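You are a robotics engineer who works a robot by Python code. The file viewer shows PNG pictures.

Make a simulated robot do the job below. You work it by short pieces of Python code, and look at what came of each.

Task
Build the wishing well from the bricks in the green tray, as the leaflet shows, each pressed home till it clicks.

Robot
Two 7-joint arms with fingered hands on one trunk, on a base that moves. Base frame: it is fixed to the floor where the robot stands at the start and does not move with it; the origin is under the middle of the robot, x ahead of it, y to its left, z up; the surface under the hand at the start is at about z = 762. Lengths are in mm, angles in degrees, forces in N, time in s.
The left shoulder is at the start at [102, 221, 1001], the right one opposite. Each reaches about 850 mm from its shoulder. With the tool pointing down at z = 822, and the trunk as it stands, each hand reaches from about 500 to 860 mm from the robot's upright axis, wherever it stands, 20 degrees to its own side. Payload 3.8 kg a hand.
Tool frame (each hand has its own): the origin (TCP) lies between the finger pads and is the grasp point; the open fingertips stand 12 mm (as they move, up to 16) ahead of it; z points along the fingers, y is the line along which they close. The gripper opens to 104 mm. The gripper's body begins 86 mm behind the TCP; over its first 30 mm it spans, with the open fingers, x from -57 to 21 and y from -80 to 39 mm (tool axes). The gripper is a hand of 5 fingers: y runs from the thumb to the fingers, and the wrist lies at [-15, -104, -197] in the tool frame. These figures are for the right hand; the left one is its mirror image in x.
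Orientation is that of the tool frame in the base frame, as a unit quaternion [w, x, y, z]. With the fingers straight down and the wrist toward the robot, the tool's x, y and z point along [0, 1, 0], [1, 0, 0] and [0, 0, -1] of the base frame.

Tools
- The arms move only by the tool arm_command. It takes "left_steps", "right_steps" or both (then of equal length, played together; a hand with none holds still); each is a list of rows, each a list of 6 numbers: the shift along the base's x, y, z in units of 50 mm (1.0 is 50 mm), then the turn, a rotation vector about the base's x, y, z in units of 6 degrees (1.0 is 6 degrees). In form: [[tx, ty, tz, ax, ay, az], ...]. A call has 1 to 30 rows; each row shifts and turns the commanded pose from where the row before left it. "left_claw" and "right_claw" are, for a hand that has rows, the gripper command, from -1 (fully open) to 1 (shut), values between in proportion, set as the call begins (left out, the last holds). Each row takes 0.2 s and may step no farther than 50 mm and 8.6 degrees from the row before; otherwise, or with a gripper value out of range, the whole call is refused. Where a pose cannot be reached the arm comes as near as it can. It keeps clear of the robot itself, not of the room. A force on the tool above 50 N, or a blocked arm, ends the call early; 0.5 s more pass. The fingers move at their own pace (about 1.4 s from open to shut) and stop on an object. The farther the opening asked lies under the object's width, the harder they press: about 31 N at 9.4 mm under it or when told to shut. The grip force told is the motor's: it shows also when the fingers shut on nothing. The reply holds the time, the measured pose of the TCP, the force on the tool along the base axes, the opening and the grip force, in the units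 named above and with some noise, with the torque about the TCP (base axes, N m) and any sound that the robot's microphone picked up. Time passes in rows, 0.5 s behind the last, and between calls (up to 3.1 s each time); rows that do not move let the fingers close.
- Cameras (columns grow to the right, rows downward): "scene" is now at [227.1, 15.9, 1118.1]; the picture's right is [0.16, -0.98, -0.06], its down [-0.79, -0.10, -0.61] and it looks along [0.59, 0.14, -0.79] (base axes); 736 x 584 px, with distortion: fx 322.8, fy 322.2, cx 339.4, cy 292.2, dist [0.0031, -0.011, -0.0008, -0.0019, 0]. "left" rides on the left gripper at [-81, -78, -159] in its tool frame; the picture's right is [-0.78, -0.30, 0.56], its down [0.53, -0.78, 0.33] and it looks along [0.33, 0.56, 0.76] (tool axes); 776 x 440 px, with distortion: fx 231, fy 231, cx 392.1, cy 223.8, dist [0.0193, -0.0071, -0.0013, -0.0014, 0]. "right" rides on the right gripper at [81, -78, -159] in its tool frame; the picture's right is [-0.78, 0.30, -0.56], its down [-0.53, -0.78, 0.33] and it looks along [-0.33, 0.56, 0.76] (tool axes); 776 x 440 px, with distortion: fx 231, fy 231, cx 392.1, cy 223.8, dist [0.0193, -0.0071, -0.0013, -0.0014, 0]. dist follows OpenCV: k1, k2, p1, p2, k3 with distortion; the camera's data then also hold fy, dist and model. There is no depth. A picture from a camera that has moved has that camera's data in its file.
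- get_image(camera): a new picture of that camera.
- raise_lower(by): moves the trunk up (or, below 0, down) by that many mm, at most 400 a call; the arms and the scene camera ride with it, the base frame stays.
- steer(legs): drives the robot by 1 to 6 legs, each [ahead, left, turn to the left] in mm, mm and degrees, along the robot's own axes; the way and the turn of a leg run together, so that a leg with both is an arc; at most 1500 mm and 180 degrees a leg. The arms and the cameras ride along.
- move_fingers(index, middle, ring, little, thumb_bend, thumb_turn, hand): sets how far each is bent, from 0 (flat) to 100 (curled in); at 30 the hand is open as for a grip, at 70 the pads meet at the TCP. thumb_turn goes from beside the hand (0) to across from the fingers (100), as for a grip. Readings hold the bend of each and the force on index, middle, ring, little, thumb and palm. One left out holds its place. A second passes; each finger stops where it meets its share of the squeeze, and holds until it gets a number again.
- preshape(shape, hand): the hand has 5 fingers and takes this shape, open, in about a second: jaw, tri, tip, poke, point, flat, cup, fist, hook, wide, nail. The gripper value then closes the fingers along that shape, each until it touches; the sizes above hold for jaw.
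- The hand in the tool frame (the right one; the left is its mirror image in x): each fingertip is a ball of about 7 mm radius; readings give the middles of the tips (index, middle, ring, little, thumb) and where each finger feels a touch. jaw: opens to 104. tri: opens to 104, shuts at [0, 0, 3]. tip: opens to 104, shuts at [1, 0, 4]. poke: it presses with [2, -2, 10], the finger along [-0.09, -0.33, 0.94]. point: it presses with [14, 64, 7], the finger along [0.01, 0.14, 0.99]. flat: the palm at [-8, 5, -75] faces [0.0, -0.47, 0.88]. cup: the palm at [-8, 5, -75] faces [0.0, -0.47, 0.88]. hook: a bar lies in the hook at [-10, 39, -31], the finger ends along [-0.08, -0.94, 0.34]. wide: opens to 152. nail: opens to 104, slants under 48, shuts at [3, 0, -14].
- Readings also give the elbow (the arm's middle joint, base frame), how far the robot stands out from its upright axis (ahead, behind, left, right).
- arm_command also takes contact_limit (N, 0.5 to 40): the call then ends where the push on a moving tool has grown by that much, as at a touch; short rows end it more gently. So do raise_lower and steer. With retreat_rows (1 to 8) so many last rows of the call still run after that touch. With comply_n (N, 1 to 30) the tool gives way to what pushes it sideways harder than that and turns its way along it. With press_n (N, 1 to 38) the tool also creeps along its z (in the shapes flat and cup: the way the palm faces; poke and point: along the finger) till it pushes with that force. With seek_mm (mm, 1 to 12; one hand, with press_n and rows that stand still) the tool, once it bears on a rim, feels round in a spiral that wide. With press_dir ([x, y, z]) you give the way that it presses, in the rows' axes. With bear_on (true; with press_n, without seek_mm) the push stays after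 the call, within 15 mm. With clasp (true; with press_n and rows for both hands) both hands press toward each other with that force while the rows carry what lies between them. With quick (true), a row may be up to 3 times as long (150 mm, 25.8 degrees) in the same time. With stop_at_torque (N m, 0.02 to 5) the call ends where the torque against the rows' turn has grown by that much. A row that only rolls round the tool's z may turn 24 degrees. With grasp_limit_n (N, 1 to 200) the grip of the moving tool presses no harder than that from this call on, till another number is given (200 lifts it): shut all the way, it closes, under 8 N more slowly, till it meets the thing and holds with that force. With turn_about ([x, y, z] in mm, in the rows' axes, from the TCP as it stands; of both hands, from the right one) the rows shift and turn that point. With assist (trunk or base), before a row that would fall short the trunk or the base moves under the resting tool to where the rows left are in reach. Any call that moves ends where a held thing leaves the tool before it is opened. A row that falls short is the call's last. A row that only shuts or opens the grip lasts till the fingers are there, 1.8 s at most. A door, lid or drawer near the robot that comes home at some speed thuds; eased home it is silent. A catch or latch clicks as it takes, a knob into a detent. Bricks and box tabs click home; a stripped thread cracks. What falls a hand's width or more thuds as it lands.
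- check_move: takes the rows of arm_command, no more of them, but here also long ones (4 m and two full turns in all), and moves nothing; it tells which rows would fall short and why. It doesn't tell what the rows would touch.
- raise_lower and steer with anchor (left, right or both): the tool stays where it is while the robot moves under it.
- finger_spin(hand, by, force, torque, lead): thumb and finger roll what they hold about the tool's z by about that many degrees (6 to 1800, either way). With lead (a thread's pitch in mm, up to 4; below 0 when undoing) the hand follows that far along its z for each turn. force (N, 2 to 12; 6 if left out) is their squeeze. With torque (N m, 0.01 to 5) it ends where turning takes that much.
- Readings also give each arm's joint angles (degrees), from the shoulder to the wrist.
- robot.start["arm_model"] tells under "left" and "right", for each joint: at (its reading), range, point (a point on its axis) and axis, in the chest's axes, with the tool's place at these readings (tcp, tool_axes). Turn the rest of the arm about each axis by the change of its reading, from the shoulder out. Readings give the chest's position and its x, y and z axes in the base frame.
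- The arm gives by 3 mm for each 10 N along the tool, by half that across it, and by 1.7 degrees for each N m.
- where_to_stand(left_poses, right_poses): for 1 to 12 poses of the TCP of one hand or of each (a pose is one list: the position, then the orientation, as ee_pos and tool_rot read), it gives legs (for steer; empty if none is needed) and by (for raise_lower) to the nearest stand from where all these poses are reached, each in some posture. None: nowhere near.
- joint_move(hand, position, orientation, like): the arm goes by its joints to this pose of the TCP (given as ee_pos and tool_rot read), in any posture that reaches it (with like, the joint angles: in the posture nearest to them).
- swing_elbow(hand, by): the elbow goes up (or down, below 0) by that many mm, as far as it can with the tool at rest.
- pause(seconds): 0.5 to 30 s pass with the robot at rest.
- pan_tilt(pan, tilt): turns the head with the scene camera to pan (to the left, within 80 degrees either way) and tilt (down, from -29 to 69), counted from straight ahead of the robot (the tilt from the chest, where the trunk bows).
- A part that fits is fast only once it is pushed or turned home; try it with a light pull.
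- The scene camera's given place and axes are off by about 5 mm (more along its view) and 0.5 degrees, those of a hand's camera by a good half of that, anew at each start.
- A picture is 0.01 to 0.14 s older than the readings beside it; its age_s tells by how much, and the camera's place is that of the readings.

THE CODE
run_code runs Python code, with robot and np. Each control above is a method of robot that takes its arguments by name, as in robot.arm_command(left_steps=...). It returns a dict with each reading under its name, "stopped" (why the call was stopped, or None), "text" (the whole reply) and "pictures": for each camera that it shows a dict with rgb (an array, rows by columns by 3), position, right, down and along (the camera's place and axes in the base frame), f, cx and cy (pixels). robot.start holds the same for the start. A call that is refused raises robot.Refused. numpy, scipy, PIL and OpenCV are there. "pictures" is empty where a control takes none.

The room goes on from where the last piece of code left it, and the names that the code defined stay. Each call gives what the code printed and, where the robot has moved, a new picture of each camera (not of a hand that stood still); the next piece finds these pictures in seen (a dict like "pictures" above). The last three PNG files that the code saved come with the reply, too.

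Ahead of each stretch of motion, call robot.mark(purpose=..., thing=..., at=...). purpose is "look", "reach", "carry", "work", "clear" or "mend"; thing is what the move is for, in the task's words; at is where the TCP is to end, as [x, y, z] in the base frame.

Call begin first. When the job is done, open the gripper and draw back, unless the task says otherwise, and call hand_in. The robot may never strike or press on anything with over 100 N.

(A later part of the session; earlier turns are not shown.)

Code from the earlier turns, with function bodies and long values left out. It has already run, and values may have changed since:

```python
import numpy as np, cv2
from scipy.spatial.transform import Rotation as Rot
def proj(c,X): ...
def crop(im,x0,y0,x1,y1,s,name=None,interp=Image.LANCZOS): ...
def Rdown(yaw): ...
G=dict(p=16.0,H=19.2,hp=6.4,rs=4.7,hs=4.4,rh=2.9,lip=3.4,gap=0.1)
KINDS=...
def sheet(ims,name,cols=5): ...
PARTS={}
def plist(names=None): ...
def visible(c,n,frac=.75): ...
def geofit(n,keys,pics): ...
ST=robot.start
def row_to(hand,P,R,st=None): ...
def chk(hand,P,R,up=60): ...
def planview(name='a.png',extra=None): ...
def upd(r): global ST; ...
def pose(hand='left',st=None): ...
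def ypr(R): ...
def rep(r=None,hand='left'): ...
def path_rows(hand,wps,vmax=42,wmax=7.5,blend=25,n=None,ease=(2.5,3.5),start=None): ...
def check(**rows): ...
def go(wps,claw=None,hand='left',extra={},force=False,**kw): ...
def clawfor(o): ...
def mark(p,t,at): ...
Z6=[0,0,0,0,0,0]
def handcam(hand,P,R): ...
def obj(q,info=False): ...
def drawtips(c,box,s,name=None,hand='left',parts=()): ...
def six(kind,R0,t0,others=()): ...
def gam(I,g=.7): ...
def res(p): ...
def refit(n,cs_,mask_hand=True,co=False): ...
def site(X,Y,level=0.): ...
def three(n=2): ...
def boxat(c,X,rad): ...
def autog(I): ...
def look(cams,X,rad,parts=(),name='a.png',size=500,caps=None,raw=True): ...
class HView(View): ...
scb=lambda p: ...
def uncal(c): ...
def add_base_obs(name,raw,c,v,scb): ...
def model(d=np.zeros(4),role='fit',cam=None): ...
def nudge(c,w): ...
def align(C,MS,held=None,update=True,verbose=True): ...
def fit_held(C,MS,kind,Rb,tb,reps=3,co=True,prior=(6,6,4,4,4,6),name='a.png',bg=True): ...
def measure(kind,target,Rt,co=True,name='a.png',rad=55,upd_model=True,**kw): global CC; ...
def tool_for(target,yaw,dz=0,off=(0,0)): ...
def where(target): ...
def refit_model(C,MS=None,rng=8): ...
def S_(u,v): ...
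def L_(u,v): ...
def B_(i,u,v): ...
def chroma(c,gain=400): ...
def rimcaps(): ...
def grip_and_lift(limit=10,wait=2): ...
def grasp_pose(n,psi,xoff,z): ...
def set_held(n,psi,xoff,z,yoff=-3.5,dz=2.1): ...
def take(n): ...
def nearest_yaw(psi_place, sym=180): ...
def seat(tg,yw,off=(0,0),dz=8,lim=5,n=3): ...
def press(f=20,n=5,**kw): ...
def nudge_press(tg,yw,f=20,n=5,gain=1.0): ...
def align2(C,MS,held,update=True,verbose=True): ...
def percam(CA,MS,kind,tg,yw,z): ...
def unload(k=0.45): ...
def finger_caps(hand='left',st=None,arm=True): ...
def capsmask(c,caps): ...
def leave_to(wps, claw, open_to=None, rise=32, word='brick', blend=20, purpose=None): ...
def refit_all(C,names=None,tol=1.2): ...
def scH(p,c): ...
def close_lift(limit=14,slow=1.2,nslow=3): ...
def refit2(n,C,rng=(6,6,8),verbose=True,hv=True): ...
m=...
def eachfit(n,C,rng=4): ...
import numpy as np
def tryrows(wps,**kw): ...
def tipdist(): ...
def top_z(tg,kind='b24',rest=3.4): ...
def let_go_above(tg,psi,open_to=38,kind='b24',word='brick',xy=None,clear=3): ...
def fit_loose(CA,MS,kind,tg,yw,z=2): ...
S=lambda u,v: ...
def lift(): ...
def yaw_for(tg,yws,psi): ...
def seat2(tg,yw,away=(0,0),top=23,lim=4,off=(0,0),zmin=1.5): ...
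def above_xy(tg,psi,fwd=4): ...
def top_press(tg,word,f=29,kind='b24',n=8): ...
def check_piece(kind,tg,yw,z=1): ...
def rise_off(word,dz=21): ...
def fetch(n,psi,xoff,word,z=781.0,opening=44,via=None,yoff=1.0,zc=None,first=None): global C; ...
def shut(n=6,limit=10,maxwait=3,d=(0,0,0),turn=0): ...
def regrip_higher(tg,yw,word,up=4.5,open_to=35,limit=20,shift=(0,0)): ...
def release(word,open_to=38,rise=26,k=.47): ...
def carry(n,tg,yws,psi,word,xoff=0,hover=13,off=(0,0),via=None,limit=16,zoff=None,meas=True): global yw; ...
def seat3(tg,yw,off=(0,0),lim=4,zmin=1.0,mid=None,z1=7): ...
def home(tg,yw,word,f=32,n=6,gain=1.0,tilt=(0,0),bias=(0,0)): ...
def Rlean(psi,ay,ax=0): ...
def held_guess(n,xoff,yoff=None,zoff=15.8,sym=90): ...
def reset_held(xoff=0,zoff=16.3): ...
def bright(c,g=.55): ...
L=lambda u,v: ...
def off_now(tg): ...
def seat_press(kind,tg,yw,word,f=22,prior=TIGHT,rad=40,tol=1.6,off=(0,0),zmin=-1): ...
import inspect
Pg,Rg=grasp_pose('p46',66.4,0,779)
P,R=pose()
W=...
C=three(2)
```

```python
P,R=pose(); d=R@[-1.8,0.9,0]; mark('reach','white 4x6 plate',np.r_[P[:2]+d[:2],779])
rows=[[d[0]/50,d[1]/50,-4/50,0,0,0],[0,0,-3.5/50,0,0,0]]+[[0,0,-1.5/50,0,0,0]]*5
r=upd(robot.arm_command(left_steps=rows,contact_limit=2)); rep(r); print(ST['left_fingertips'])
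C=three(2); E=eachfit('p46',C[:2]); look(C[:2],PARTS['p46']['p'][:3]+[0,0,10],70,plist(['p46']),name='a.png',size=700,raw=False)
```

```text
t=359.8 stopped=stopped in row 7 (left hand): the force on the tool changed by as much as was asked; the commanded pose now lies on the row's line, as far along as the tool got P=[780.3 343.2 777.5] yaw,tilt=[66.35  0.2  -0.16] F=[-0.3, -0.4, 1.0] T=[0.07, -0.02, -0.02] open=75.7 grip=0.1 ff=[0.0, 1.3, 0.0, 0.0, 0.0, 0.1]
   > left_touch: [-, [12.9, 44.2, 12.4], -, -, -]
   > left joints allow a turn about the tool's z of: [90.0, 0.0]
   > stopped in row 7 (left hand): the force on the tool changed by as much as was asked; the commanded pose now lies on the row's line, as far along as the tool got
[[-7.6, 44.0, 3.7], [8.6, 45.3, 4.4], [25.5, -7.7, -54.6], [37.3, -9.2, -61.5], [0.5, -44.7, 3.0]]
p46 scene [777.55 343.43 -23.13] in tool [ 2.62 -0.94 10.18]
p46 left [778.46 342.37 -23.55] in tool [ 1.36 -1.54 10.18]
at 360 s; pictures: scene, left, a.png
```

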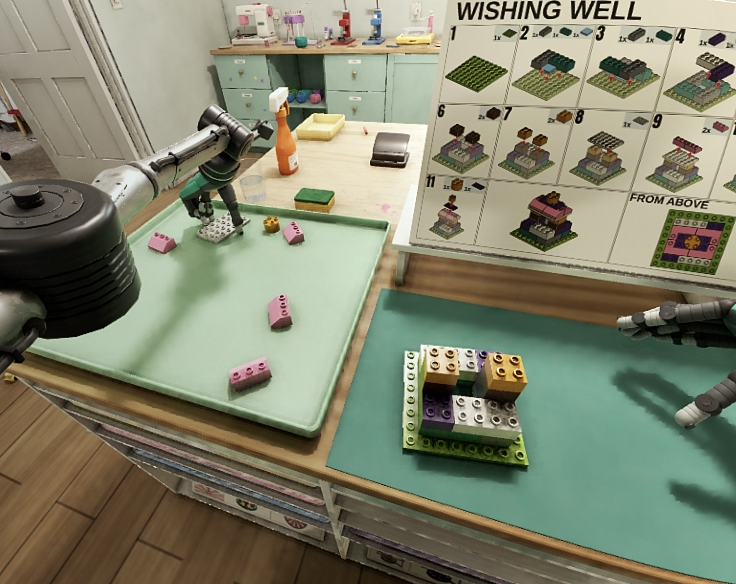

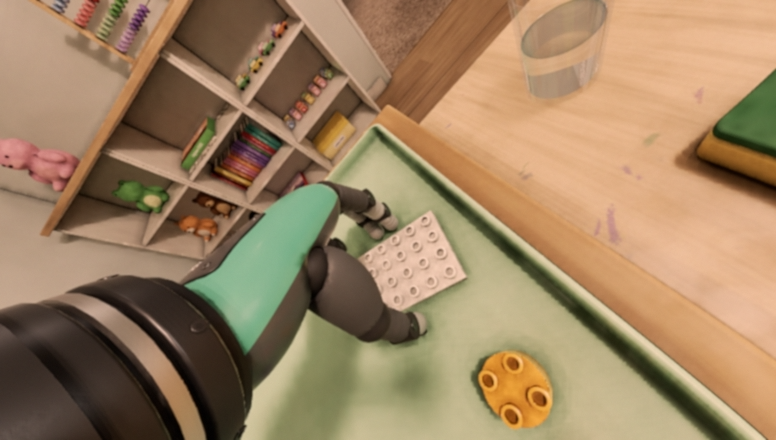

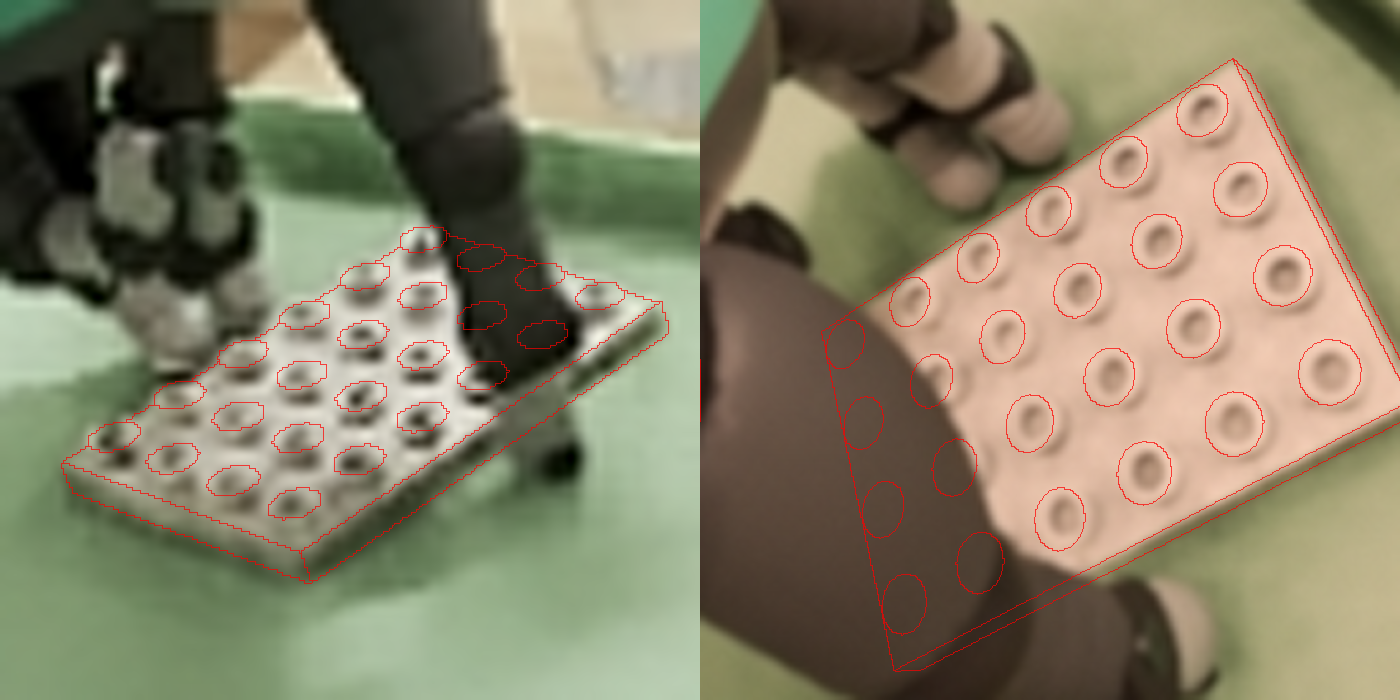

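```python
P,R=pose(); mark('reach','white 4x6 plate',P)
# rotation about tool x so that the thumb (-y) goes down (+z tool)
w=R@np.array([-0.75,0,0]); test=Rot.from_rotvec(np.radians(w)).as_matrix()@R@np.array([0,-45,3.])-R@np.array([0,-45,3.]); print('thumb shift',test)
d=R@[0.5,-0.7,0]+[0,0,0.1]
rows=[[d[0]/50,d[1]/50,d[2]/50,*(w/6)]]+[Z6]*5
r=upd(robot.arm_command(left_steps=rows,left_claw=1,grasp_limit_n=6)); rep(r); print(tipdist(),ST['left_fingertips'])
```

```text
thumb shift [ 0.02  0.04 -0.59]
t=361.4 stopped=None P=[779.3 342.6 778.1] yaw,tilt=[66.35  0.67 -0.73] F=[-1.2, -0.2, 2.4] T=[0.0, 0.02, 0.0] open=57.9 grip=4.9 ff=[1.9, 1.8, 0.0, 0.0, 4.6, 0.1]
   > left_mean force: [-0.26, -0.52, 2.05]
   > left_touch: [[-8.6, 31.5, 6.0], [9.0, 30.4, 6.8], -, -, [0.1, -32.9, 5.4]]
   > right_mean force: [0.01, -0.13, 0.3]
   > left joints allow a turn about the tool's z of: [90.0, 0.0]
73.1 [[-9.2, 35.1, 4.4], [8.8, 35.1, 2.4], [25.0, -6.7, -60.2], [36.0, -6.6, -65.8], [-0.2, -38.0, 3.8]]
at 361 s; pictures: scene, left
```

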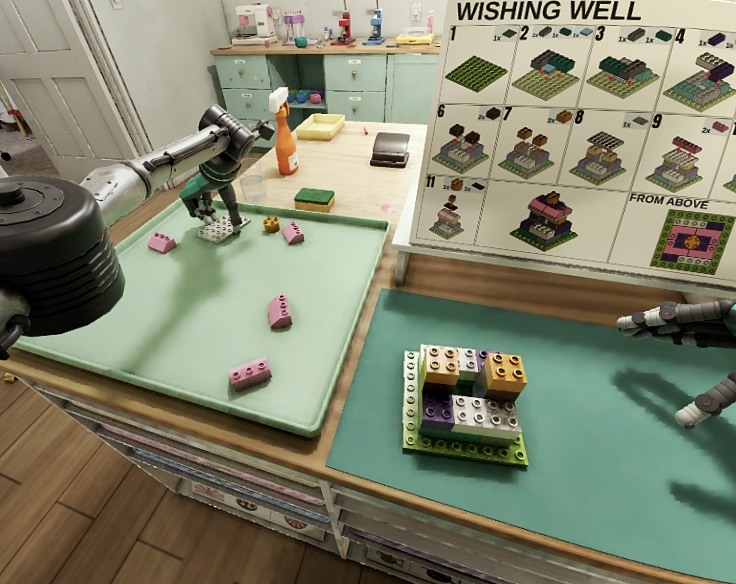

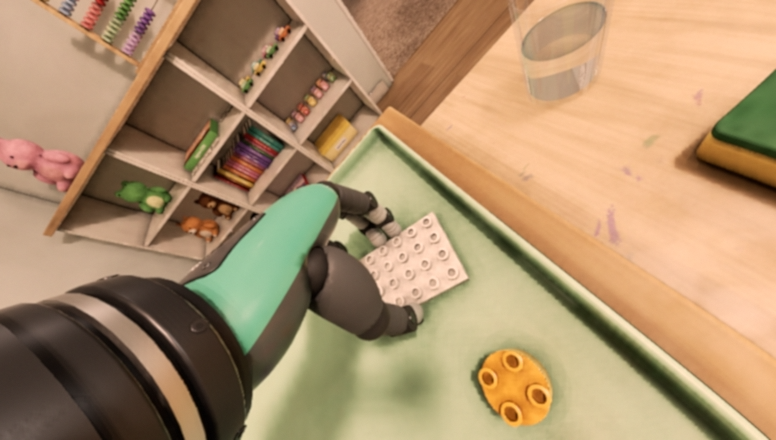

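```python
tg=(0,0,76.8)
mark('carry','white 4x6 plate',site(*tg)+[0,0,15])
r=upd(robot.arm_command(left_steps=[[0,0,.05,0,0,0],[0,0,.12,0,0,0],[0,0,.16,0,0,0],[0,0,.16,0,0,0]])); rep(r); print(tipdist(),ST['left_fingertips'])
C=three(2); P,R=pose(); look(C[:2],P+[0,0,-8],70,[],name='a.png',size=700,raw=False)
```

```text
t=362.7 stopped=stopped in row 4 (left hand): the held thing left the tool; the commanded pose is now the measured one P=[780.  343.3 789.3] yaw,tilt=[66.1   0.69 -0.61] F=[-0.3, 1.0, 0.2] T=[0.0, 0.03, 0.01] open=34.7 grip=0.1 ff=[0.0, 0.0, 0.0, 0.1, 0.0, 0.0]
   > left joints allow a turn about the tool's z of: [90.0, 0.0]
   > stopped in row 4 (left hand): the held thing left the tool; the commanded pose is now the measured one
47.25 [[-9.5, 23.5, 4.2], [8.6, 22.8, 3.5], [25.4, -6.5, -56.1], [36.6, -7.9, -61.9], [0.1, -24.1, 2.2]]
at 363 s; pictures: scene, left, a.png
```

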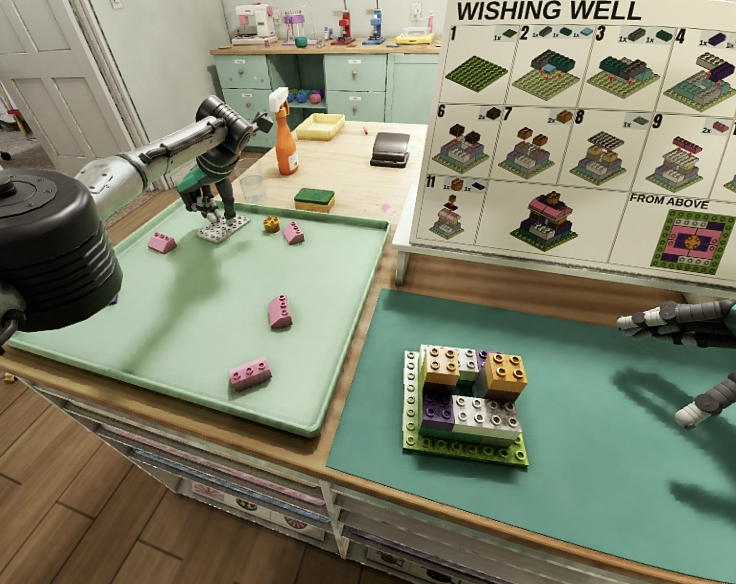

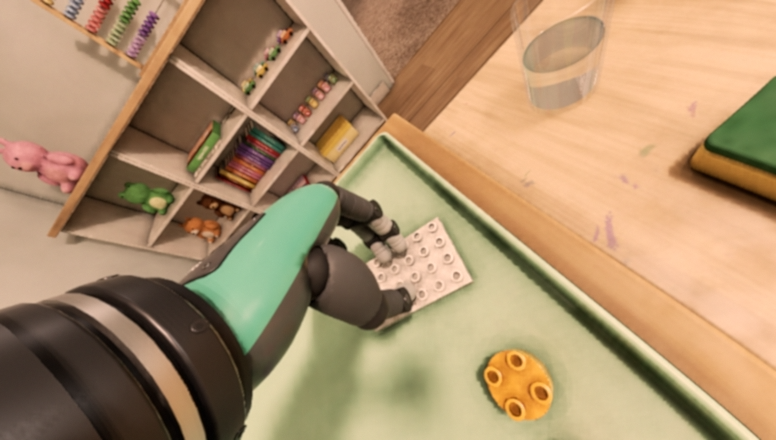

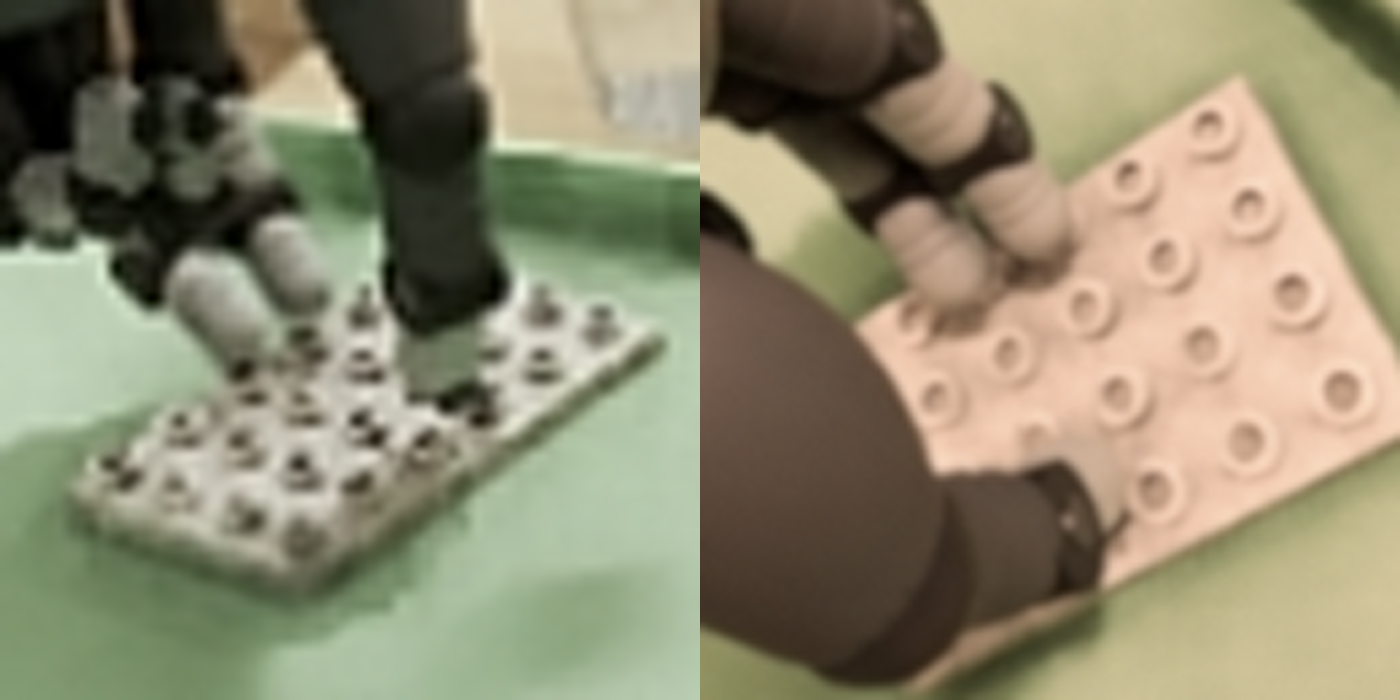

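```python
P,R=pose(); mark('mend','white 4x6 plate',np.r_[P[:2],795])
w=np.degrees(Rot.from_matrix(Rdown(66.4)@R.T).as_rotvec())
r=upd(robot.arm_command(left_steps=[[0,0,6/50,*(w/6)]])); rep(r); print(ST['left_fingertips'])
r=upd(robot.preshape(shape='nail',hand='left')); rep(r); print(ST['left_fingertips'])
r=upd(robot.arm_command(left_steps=[Z6]*2,left_claw=clawfor(72),grasp_limit_n=200)); rep(r); print(ST['left_fingertips'], ST.get('left_finger bends'))
C=three(2); E=eachfit('p46',C[:2]); P,R=pose(); look(C[:2],P+[0,0,-5],70,[],name='a.png',size=700,raw=False)
print([k for k in ST if k.startswith('left')])
```

```text
t=363.8 stopped=None P=[778.6 343.7 797.7] yaw,tilt=[66.82  0.09 -0.14] F=[1.3, 0.0, 0.2] T=[0.03, 0.03, 0.0] open=7.9 grip=0.0 ff=[0.0, 0.0, 0.0, 0.1, 0.0, 0.0]
   > left joints allow a turn about the tool's z of: [90.0, 0.0]
[[-8.9, 8.3, 3.2], [8.6, 7.8, 3.9], [24.7, -7.4, -54.2], [36.3, -7.8, -61.5], [-0.3, -15.3, 2.5]]
t=364.7 stopped=None P=[778.7 343.8 797.5] yaw,tilt=[66.82  0.09 -0.14] F=[-0.3, 0.3, -0.1] T=[0.01, 0.0, 0.01] open=93.9 grip=0.0 ff=[0.0, 0.1, 0.0, 0.0, 0.0, 0.0]
[[-1.2, 52.8, 4.9], [8.7, -5.7, -44.4], [24.7, -7.4, -54.2], [36.3, -7.8, -61.5], [-1.8, -56.0, 2.2]]
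t=366.1 stopped=None P=[778.7 343.8 797.4] yaw,tilt=[66.82  0.09 -0.14] F=[0.4, -0.2, 0.5] T=[-0.01, 0.01, 0.01] open=71.9 grip=0.1 ff=[0.0, 0.0, 0.0, 0.0, 0.0, 0.0]
   > left_mean force: [0.11, 0.05, -0.02]
   > right_mean force: [-0.2, -0.16, -0.05]
   > left joints allow a turn about the tool's z of: [90.0, 0.0]
[[0.2, 42.1, 4.0], [9.5, -3.5, -47.3], [24.7, -7.4, -54.2], [36.0, -7.8, -62.4], [-0.2, -43.8, 2.2]] None
p46 scene [777.08 342.4  -22.88] in tool [ 0.98 -1.99 30.08]
p46 left [778.84 342.11 -23.3 ] in tool [-0.75 -1.57 30.08]
['left_ee_pos', 'left_tool_rot', 'left_ft_force', 'left_wrist_torque', 'left_opening', 'left_grip_force', 'left_shape', 'left_bend', 'left_finger forces', 'left_fingertips', 'left_joint angles', 'left_elbow', "left joints allow a turn about the tool's z of", 'left_mean force', 'left_touch']
at 366 s; pictures: scene, left, a.png
```

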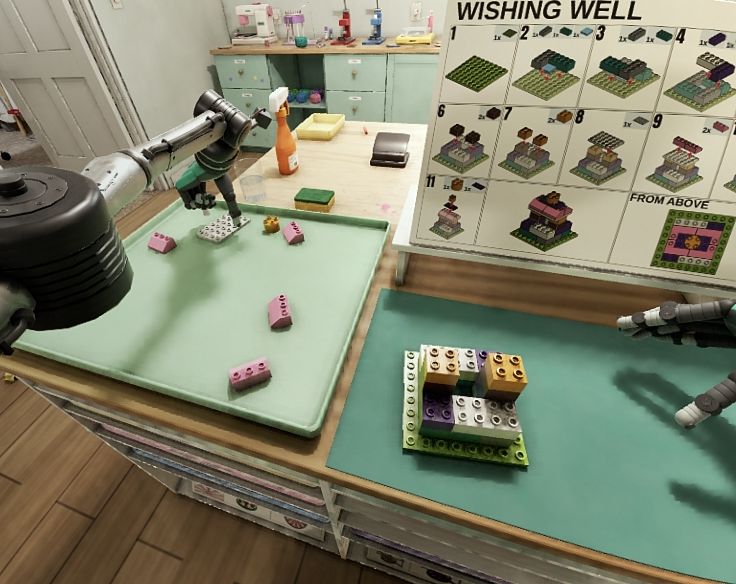

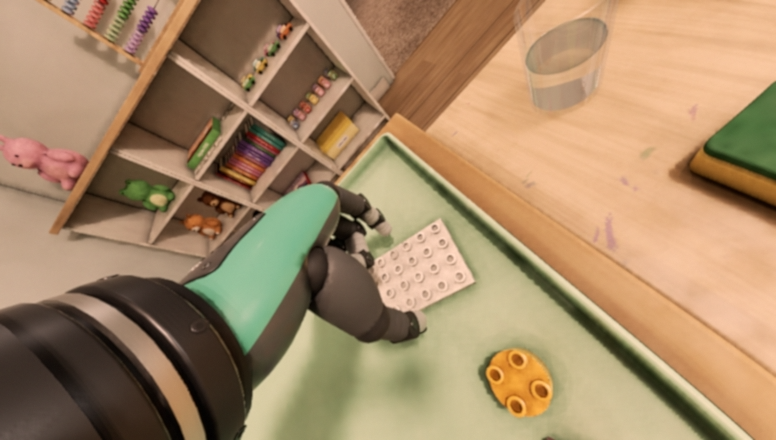

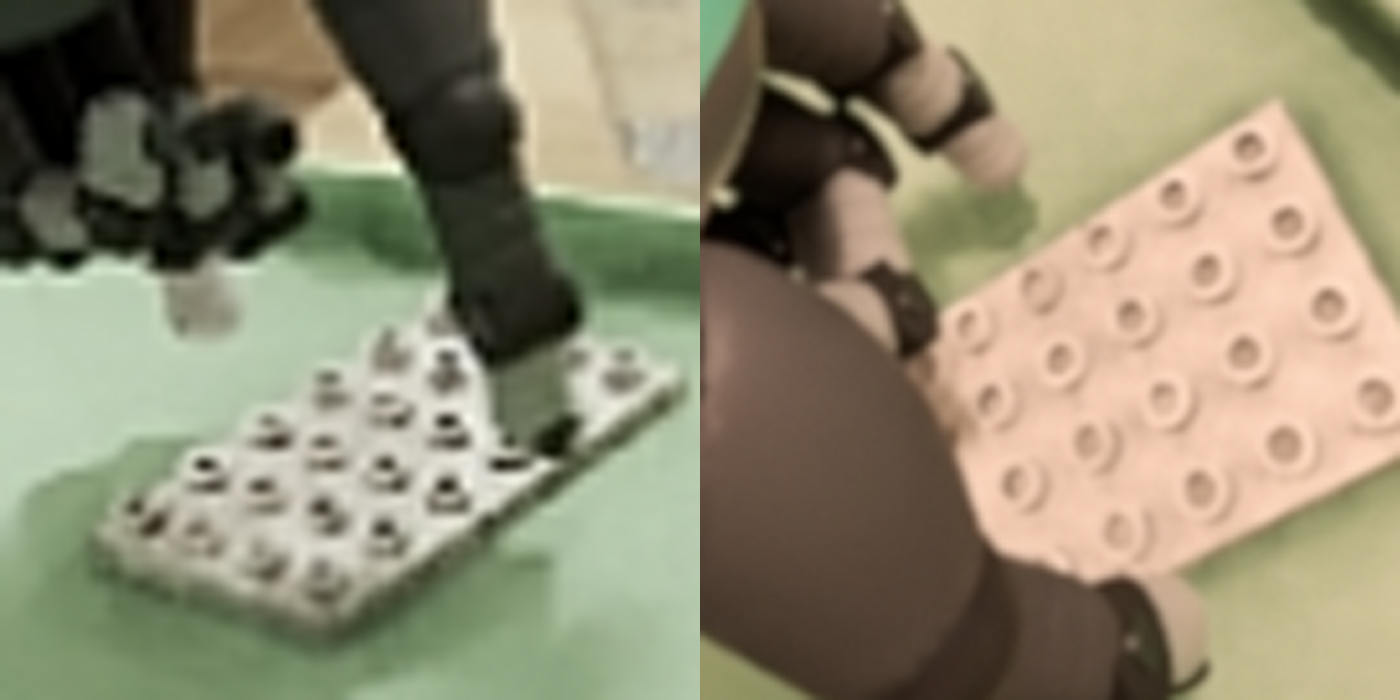

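```python
PARTS['p46']['p'][:]=[778.0,342.3,767.3,-23.1]
r=upd(robot.preshape(shape='tri',hand='left')); P,R=pose()
Rg=Rot.from_rotvec(np.radians(Rdown(66.8)@np.array([-0.6,0,0]))).as_matrix()@Rdown(66.8)
d=R@[0.0,-1.0,0]; mark('mend','white 4x6 plate',np.r_[P[:2]+d[:2],778])
w=np.degrees(Rot.from_matrix(Rg@R.T).as_rotvec())
rows=[[d[0]/50,d[1]/50,-2/50,*(w/6)],[0,0,-4/50,0,0,0],[0,0,-5/50,0,0,0],[0,0,-4/50,0,0,0],[0,0,-2.5/50,0,0,0]]
r=upd(robot.arm_command(left_steps=rows,left_claw=clawfor(72))); rep(r)
r=upd(robot.arm_command(left_steps=[Z6]*4,press_n=5,press_dir=[0,0,-1])); rep(r); print(ST['left_fingertips'])
C=three(2); E=eachfit('p46',C[:2]); P,R=pose(); look(C[:2],P+[0,0,-5],70,[],name='a.png',size=700,raw=False)
```

```text
t=368.5 stopped=None P=[779.  342.  777.7] yaw,tilt=[66.82  0.56 -0.12] F=[0.7, 0.2, 0.4] T=[-0.01, 0.02, 0.0] open=74.5 grip=0.0 ff=[0.0, 0.0, 0.1, 0.0, 0.1, 0.0]
   > left joints allow a turn about the tool's z of: [90.0, 0.0]
t=369.8 stopped=None P=[778.5 340.5 778.4] yaw,tilt=[66.8   0.45 -0.09] F=[1.4, 0.6, 5.6] T=[-0.2, 0.06, 0.01] open=66.0 grip=0.1 ff=[0.0, 0.0, 0.0, 0.0, 6.0, 0.0]
   > left_mean force: [0.18, -0.37, 4.53]
   > left_touch: [-, -, -, -, [-3.4, -44.4, 12.1]]
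   > right_mean force: [-0.23, 0.23, -0.06]
   > left joints allow a turn about the tool's z of: [90.0, 0.0]
[[-8.7, 38.6, 3.0], [9.5, 38.7, 3.9], [25.0, -7.5, -58.8], [36.2, -8.2, -64.3], [0.3, -40.2, 3.2]]
p46 scene [775.94 340.56 -23.37] in tool [ 2.35 -1.04 11.1 ]
p46 left [777.35 340.1  -23.98] in tool [ 0.88 -0.91 11.09]
at 370 s; pictures: scene, left, a.png
```

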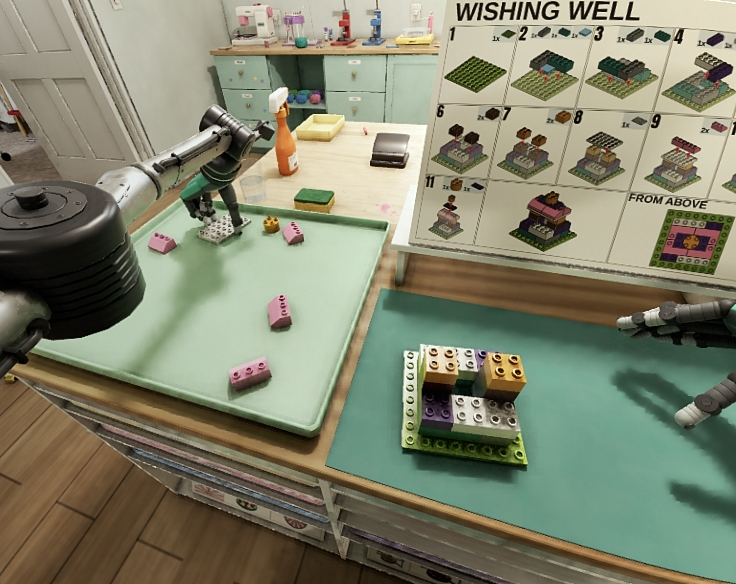

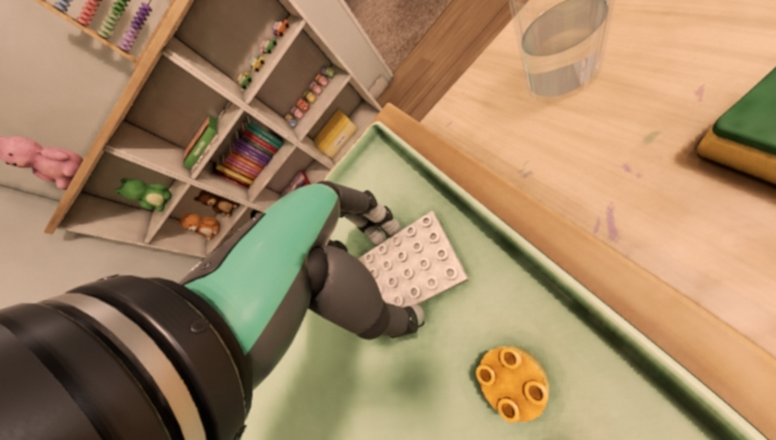

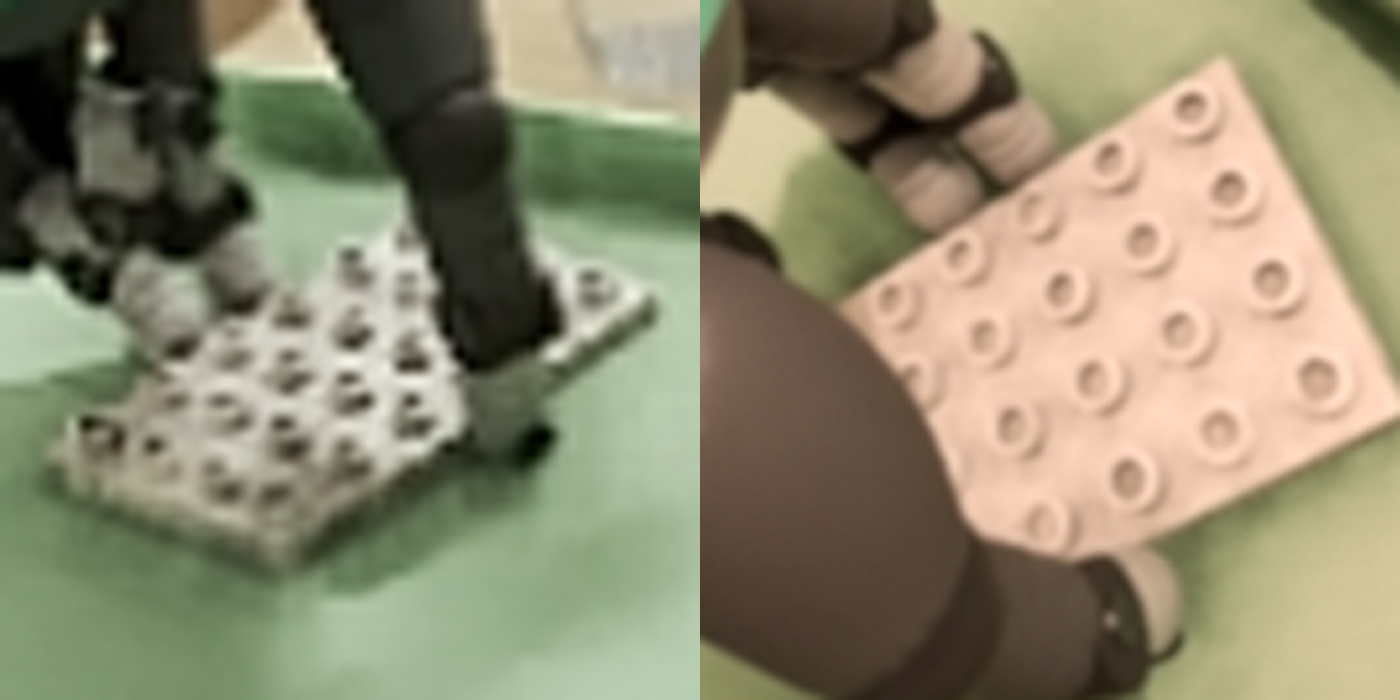

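```python
P,R=pose(); w=R@np.array([1.1,0,0]); 
print('finger shift',Rot.from_rotvec(np.radians(w)).as_matrix()@R@np.array([0,80,0.])-R@np.array([0,80,0.]))
r=upd(robot.arm_command(left_steps=[[0,0,0,*(w/6)]]+[Z6]*2,press_n=7,press_dir=[0,0,-1],turn_about=list(R@np.array([0,-44,12.])))); rep(r); print(ST['left_fingertips'],ST['left_bend'])
```

```text
finger shift [-0.   -0.   -1.54]
t=370.8 stopped=None P=[777.1 342.3 777.7] yaw,tilt=[66.8   0.36  0.04] F=[0.3, -1.8, 6.1] T=[0.26, -0.05, 0.0] open=70.0 grip=0.1 ff=[0.5, 5.6, 0.1, 0.0, 0.0, 0.0]
   > left_mean force: [-0.69, -0.78, 5.88]
   > left_touch: [[-12.8, 47.5, 10.8], [10.3, 42.2, 10.6], -, -, -]
   > right_mean force: [0.11, 0.05, 0.0]
   > left joints allow a turn about the tool's z of: [90.0, 0.0]
[[-8.7, 43.2, 3.8], [8.6, 41.5, 2.6], [25.5, -7.0, -55.1], [36.2, -7.7, -62.4], [0.1, -43.4, 2.8]] [42.0, 43.0, 95.0, 96.0, 44.0, 99.0]
at 371 s; pictures: scene, left
```

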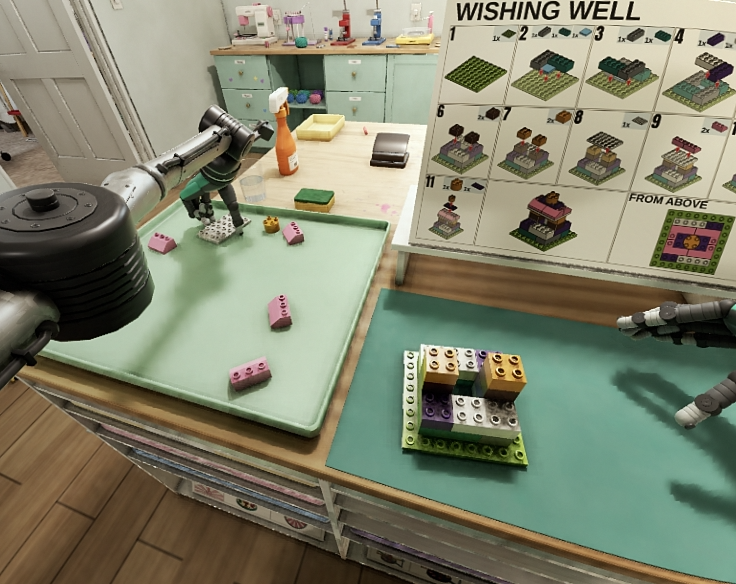

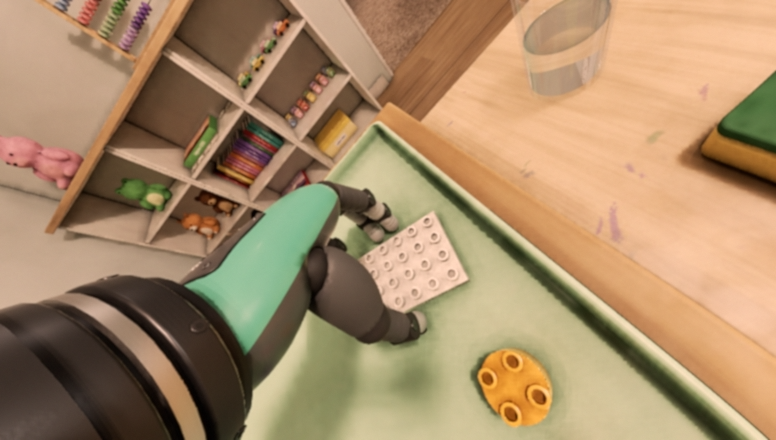

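```python
P,R=pose(); w=R@np.array([-0.45,0,0]); mark('mend','white 4x6 plate',P)
r=upd(robot.arm_command(left_steps=[[0,0,0,*(w/6)]]+[Z6]*6,press_n=8,press_dir=[0,0,-1],left_claw=1,grasp_limit_n=6)); rep(r); print(tipdist(),ST['left_fingertips'],ST['left_bend'])
```

```text
t=372.7 stopped=None P=[777.1 342.8 778.1] yaw,tilt=[66.82  0.11 -0.02] F=[-0.8, 1.4, 8.3] T=[0.07, -0.03, -0.02] open=59.2 grip=5.4 ff=[3.9, 4.7, 0.0, 0.0, 5.9, 0.0]
   > left_mean force: [0.44, 0.92, 8.07]
   > left_touch: [[-9.9, 33.9, 7.7], [9.5, 33.9, 8.9], -, -, [-1.4, -34.6, 6.6]]
   > right_mean force: [-0.28, -0.01, -0.19]
   > left joints allow a turn about the tool's z of: [90.0, 0.0]
73.2 [[-8.4, 36.1, 3.7], [8.6, 37.1, 4.1], [24.8, -7.0, -61.3], [35.5, -7.3, -66.7], [0.1, -36.6, 2.6]] [47.0, 47.0, 99.0, 100.0, 47.0, 100.0]
at 373 s; pictures: scene, left
```

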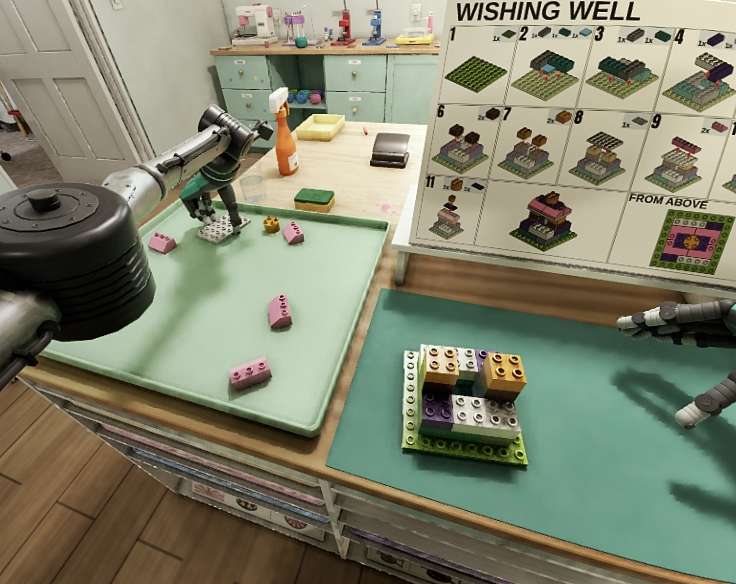

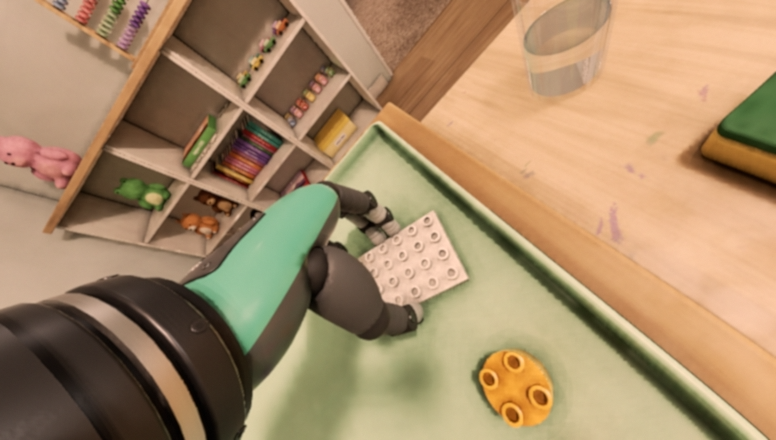

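```python
mark('carry','white 4x6 plate',site(*tg)+[0,0,15])
r=upd(robot.arm_command(left_steps=[[0,0,.03,0,0,0],[0,0,.03,0,0,0],[0,0,.04,0,0,0],[0,0,.06,0,0,0]])); rep(r); print(tipdist(),ST['left_fingertips'])
```

```text
t=374.0 stopped=None P=[776.9 342.8 781.9] yaw,tilt=[66.68  0.02  0.11] F=[0.7, 0.3, 2.5] T=[-0.05, 0.04, 0.0] open=52.5 grip=5.3 ff=[1.3, 1.0, 0.0, 0.0, 2.5, 0.1]
   > left_touch: [[-8.6, 28.8, 5.9], [8.4, 30.8, 7.9], -, -, [-0.9, -30.5, 8.8]]
   > left joints allow a turn about the tool's z of: [90.0, 0.0]
66.9 [[-9.1, 33.7, 3.7], [8.8, 34.1, 3.1], [24.7, -5.8, -63.4], [36.3, -5.9, -68.1], [-1.6, -33.0, 2.5]]
at 374 s; pictures: scene, left
```

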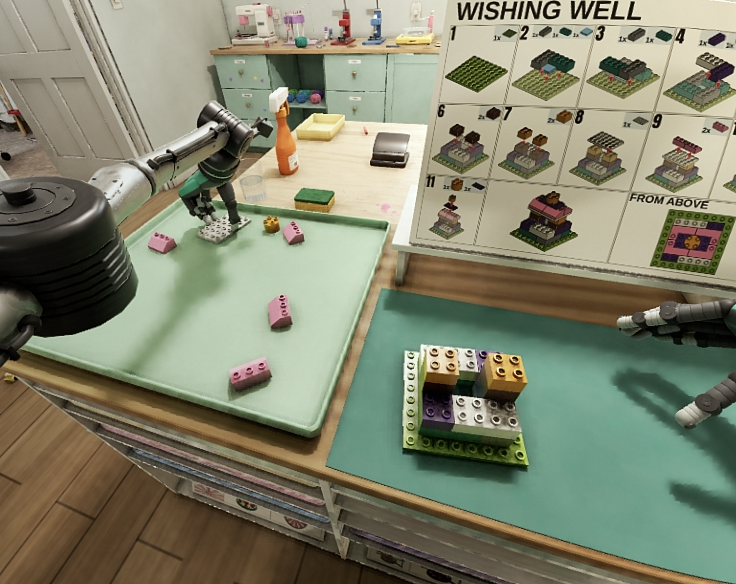

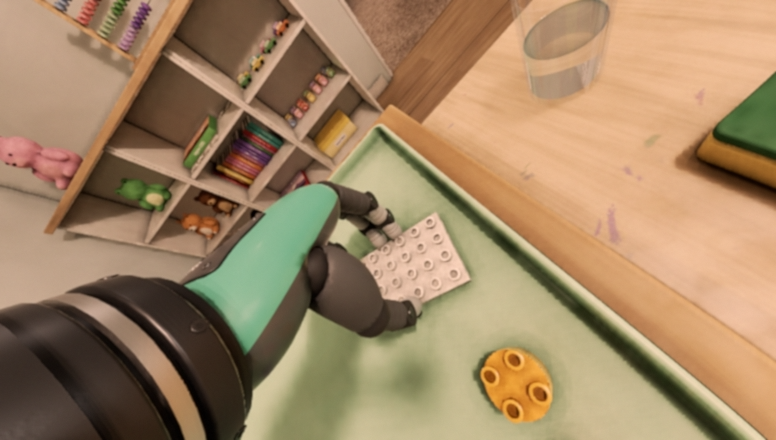

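```python
print(ST['right_fingertips'],ST['right_bend'],ST['right_shape'],ST['right_opening'])
C=three(4)
def tipview(c,hand,idx,rad=28,size=700):
    P,R=pose(hand); T=np.array(ST[hand+'_fingertips'])[idx]; X=P+R@T
    bx=boxat(c,X,rad); s=size/(bx[2]-bx[0])+1e-6
    I=crop(autog(c['rgb']),*bx,s)[:size,:size].copy()
    def pt(Y): u=np.array(proj(c,np.array([Y])))[0] if np.array(proj(c,np.array([Y]))).ndim>1 else np.array(proj(c,Y)); return (int((u[0]-bx[0]+.5)*s),int((u[1]-bx[1]+.5)*s))
    for a in np.linspace(0,2*np.pi,48): cv2.circle(I,pt(P+R@(T+[0,7*np.cos(a),7*np.sin(a)])),1,(255,0,0),-1)
    cv2.circle(I,pt(X),3,(0,255,255),-1); cv2.circle(I,pt(P+R@(T+[0,0,7])),4,(0,0,255),-1)
    return I
A=[tipview(C[1],'left',4),tipview(C[2],'right',4),tipview(C[0],'right',4),tipview(C[0],'right',0)]
sheet(A,'a.png',2)
```

```text
[[6.0, 58.2, 2.5], [-10.9, 59.6, 3.7], [-27.9, 59.1, -0.1], [-42.9, 56.9, -18.8], [-0.2, -59.3, 2.2]] [30.0, 30.0, 30.0, 30.0, 30.0, 97.0] jaw 103.7
at 374 s; pictures: a.png
```

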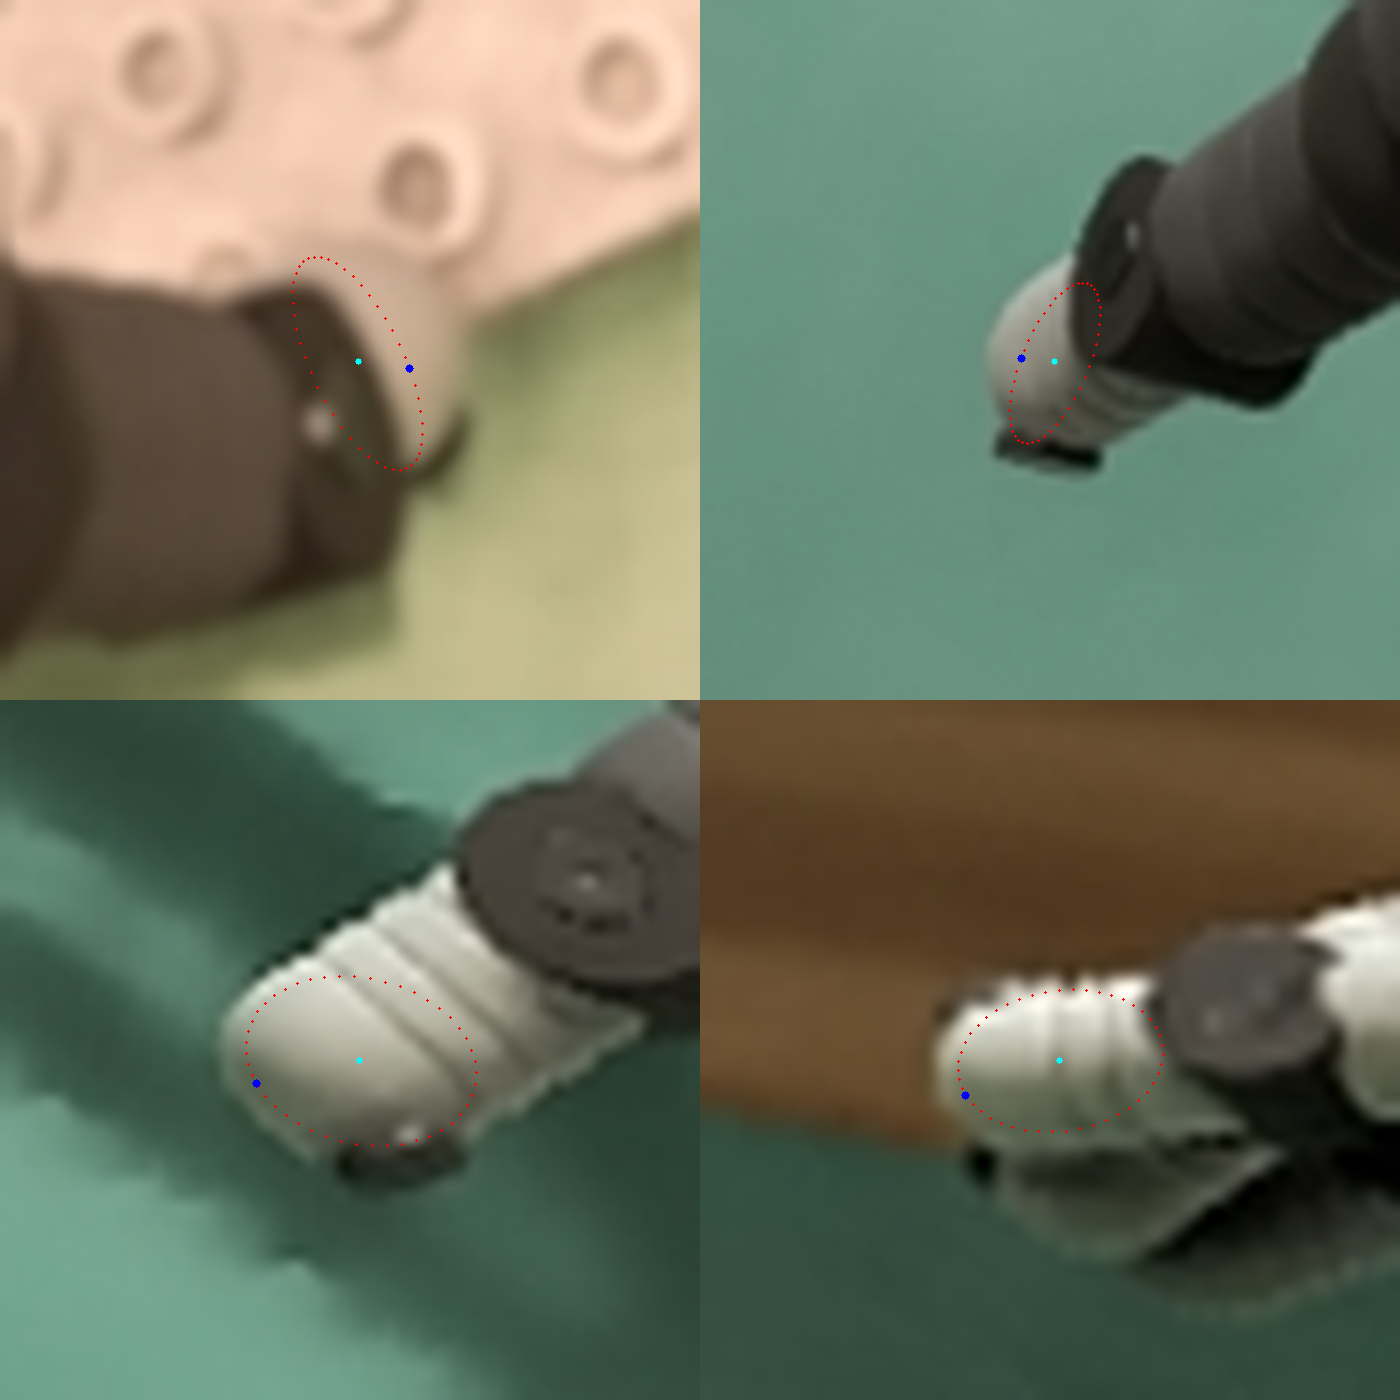

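```python
P,R=pose(); mark('mend','white 4x6 plate',np.r_[(P+R@[0,10,0])[:2],777])
r=upd(robot.arm_command(left_steps=[[0,0,4/50,0,0,0],[0,0,6/50,0,0,0]],left_claw=clawfor(62))); rep(r)
r=upd(robot.move_fingers(hand='left',index=51,middle=51,thumb_bend=36)); rep(r); print(tipdist(),ST['left_fingertips'],ST['left_bend'],ST['left_shape'])
C=three(2); E=eachfit('p46',C[:2]); P,R=pose(); look(C[:2],P+[0,0,-10],70,plist(['p46']),name='a.png',size=700,raw=False)
```

```text
t=375.1 stopped=None P=[779.2 343.1 791.5] yaw,tilt=[66.82  0.11 -0.02] F=[-0.7, 0.4, 0.5] T=[-0.05, -0.03, 0.0] open=60.3 grip=0.1 ff=[0.0, 0.0, 0.0, 0.0, 0.0, 0.0]
   > left joints allow a turn about the tool's z of: [90.0, 0.0]
t=376.1 stopped=None P=[779.1 343.  791.3] yaw,tilt=[66.82  0.11 -0.02] F=[-0.5, -0.6, -0.3] T=[-0.01, -0.01, -0.01] open=67.9 grip=0.0 ff=[0.0, 0.1, 0.1, 0.1, 0.1, 0.0]
   > left_mean force: [-0.2, -0.05, -0.2]
   > right_mean force: [0.15, -0.05, 0.08]
81.95 [[-6.8, 31.4, 4.5], [10.6, 32.3, 3.9], [24.7, -6.8, -55.0], [37.4, -8.4, -61.8], [2.6, -50.1, 3.0]] [51.0, 51.0, 95.0, 96.0, 36.0, 100.0] fingers
p46 scene [777.01 340.13 -24.19] in tool [ 0.78 -3.51 23.99]
p46 left [777.54 340.06 -24.73] in tool [ 0.27 -3.37 23.99]
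at 376 s; pictures: scene, left, a.png
```

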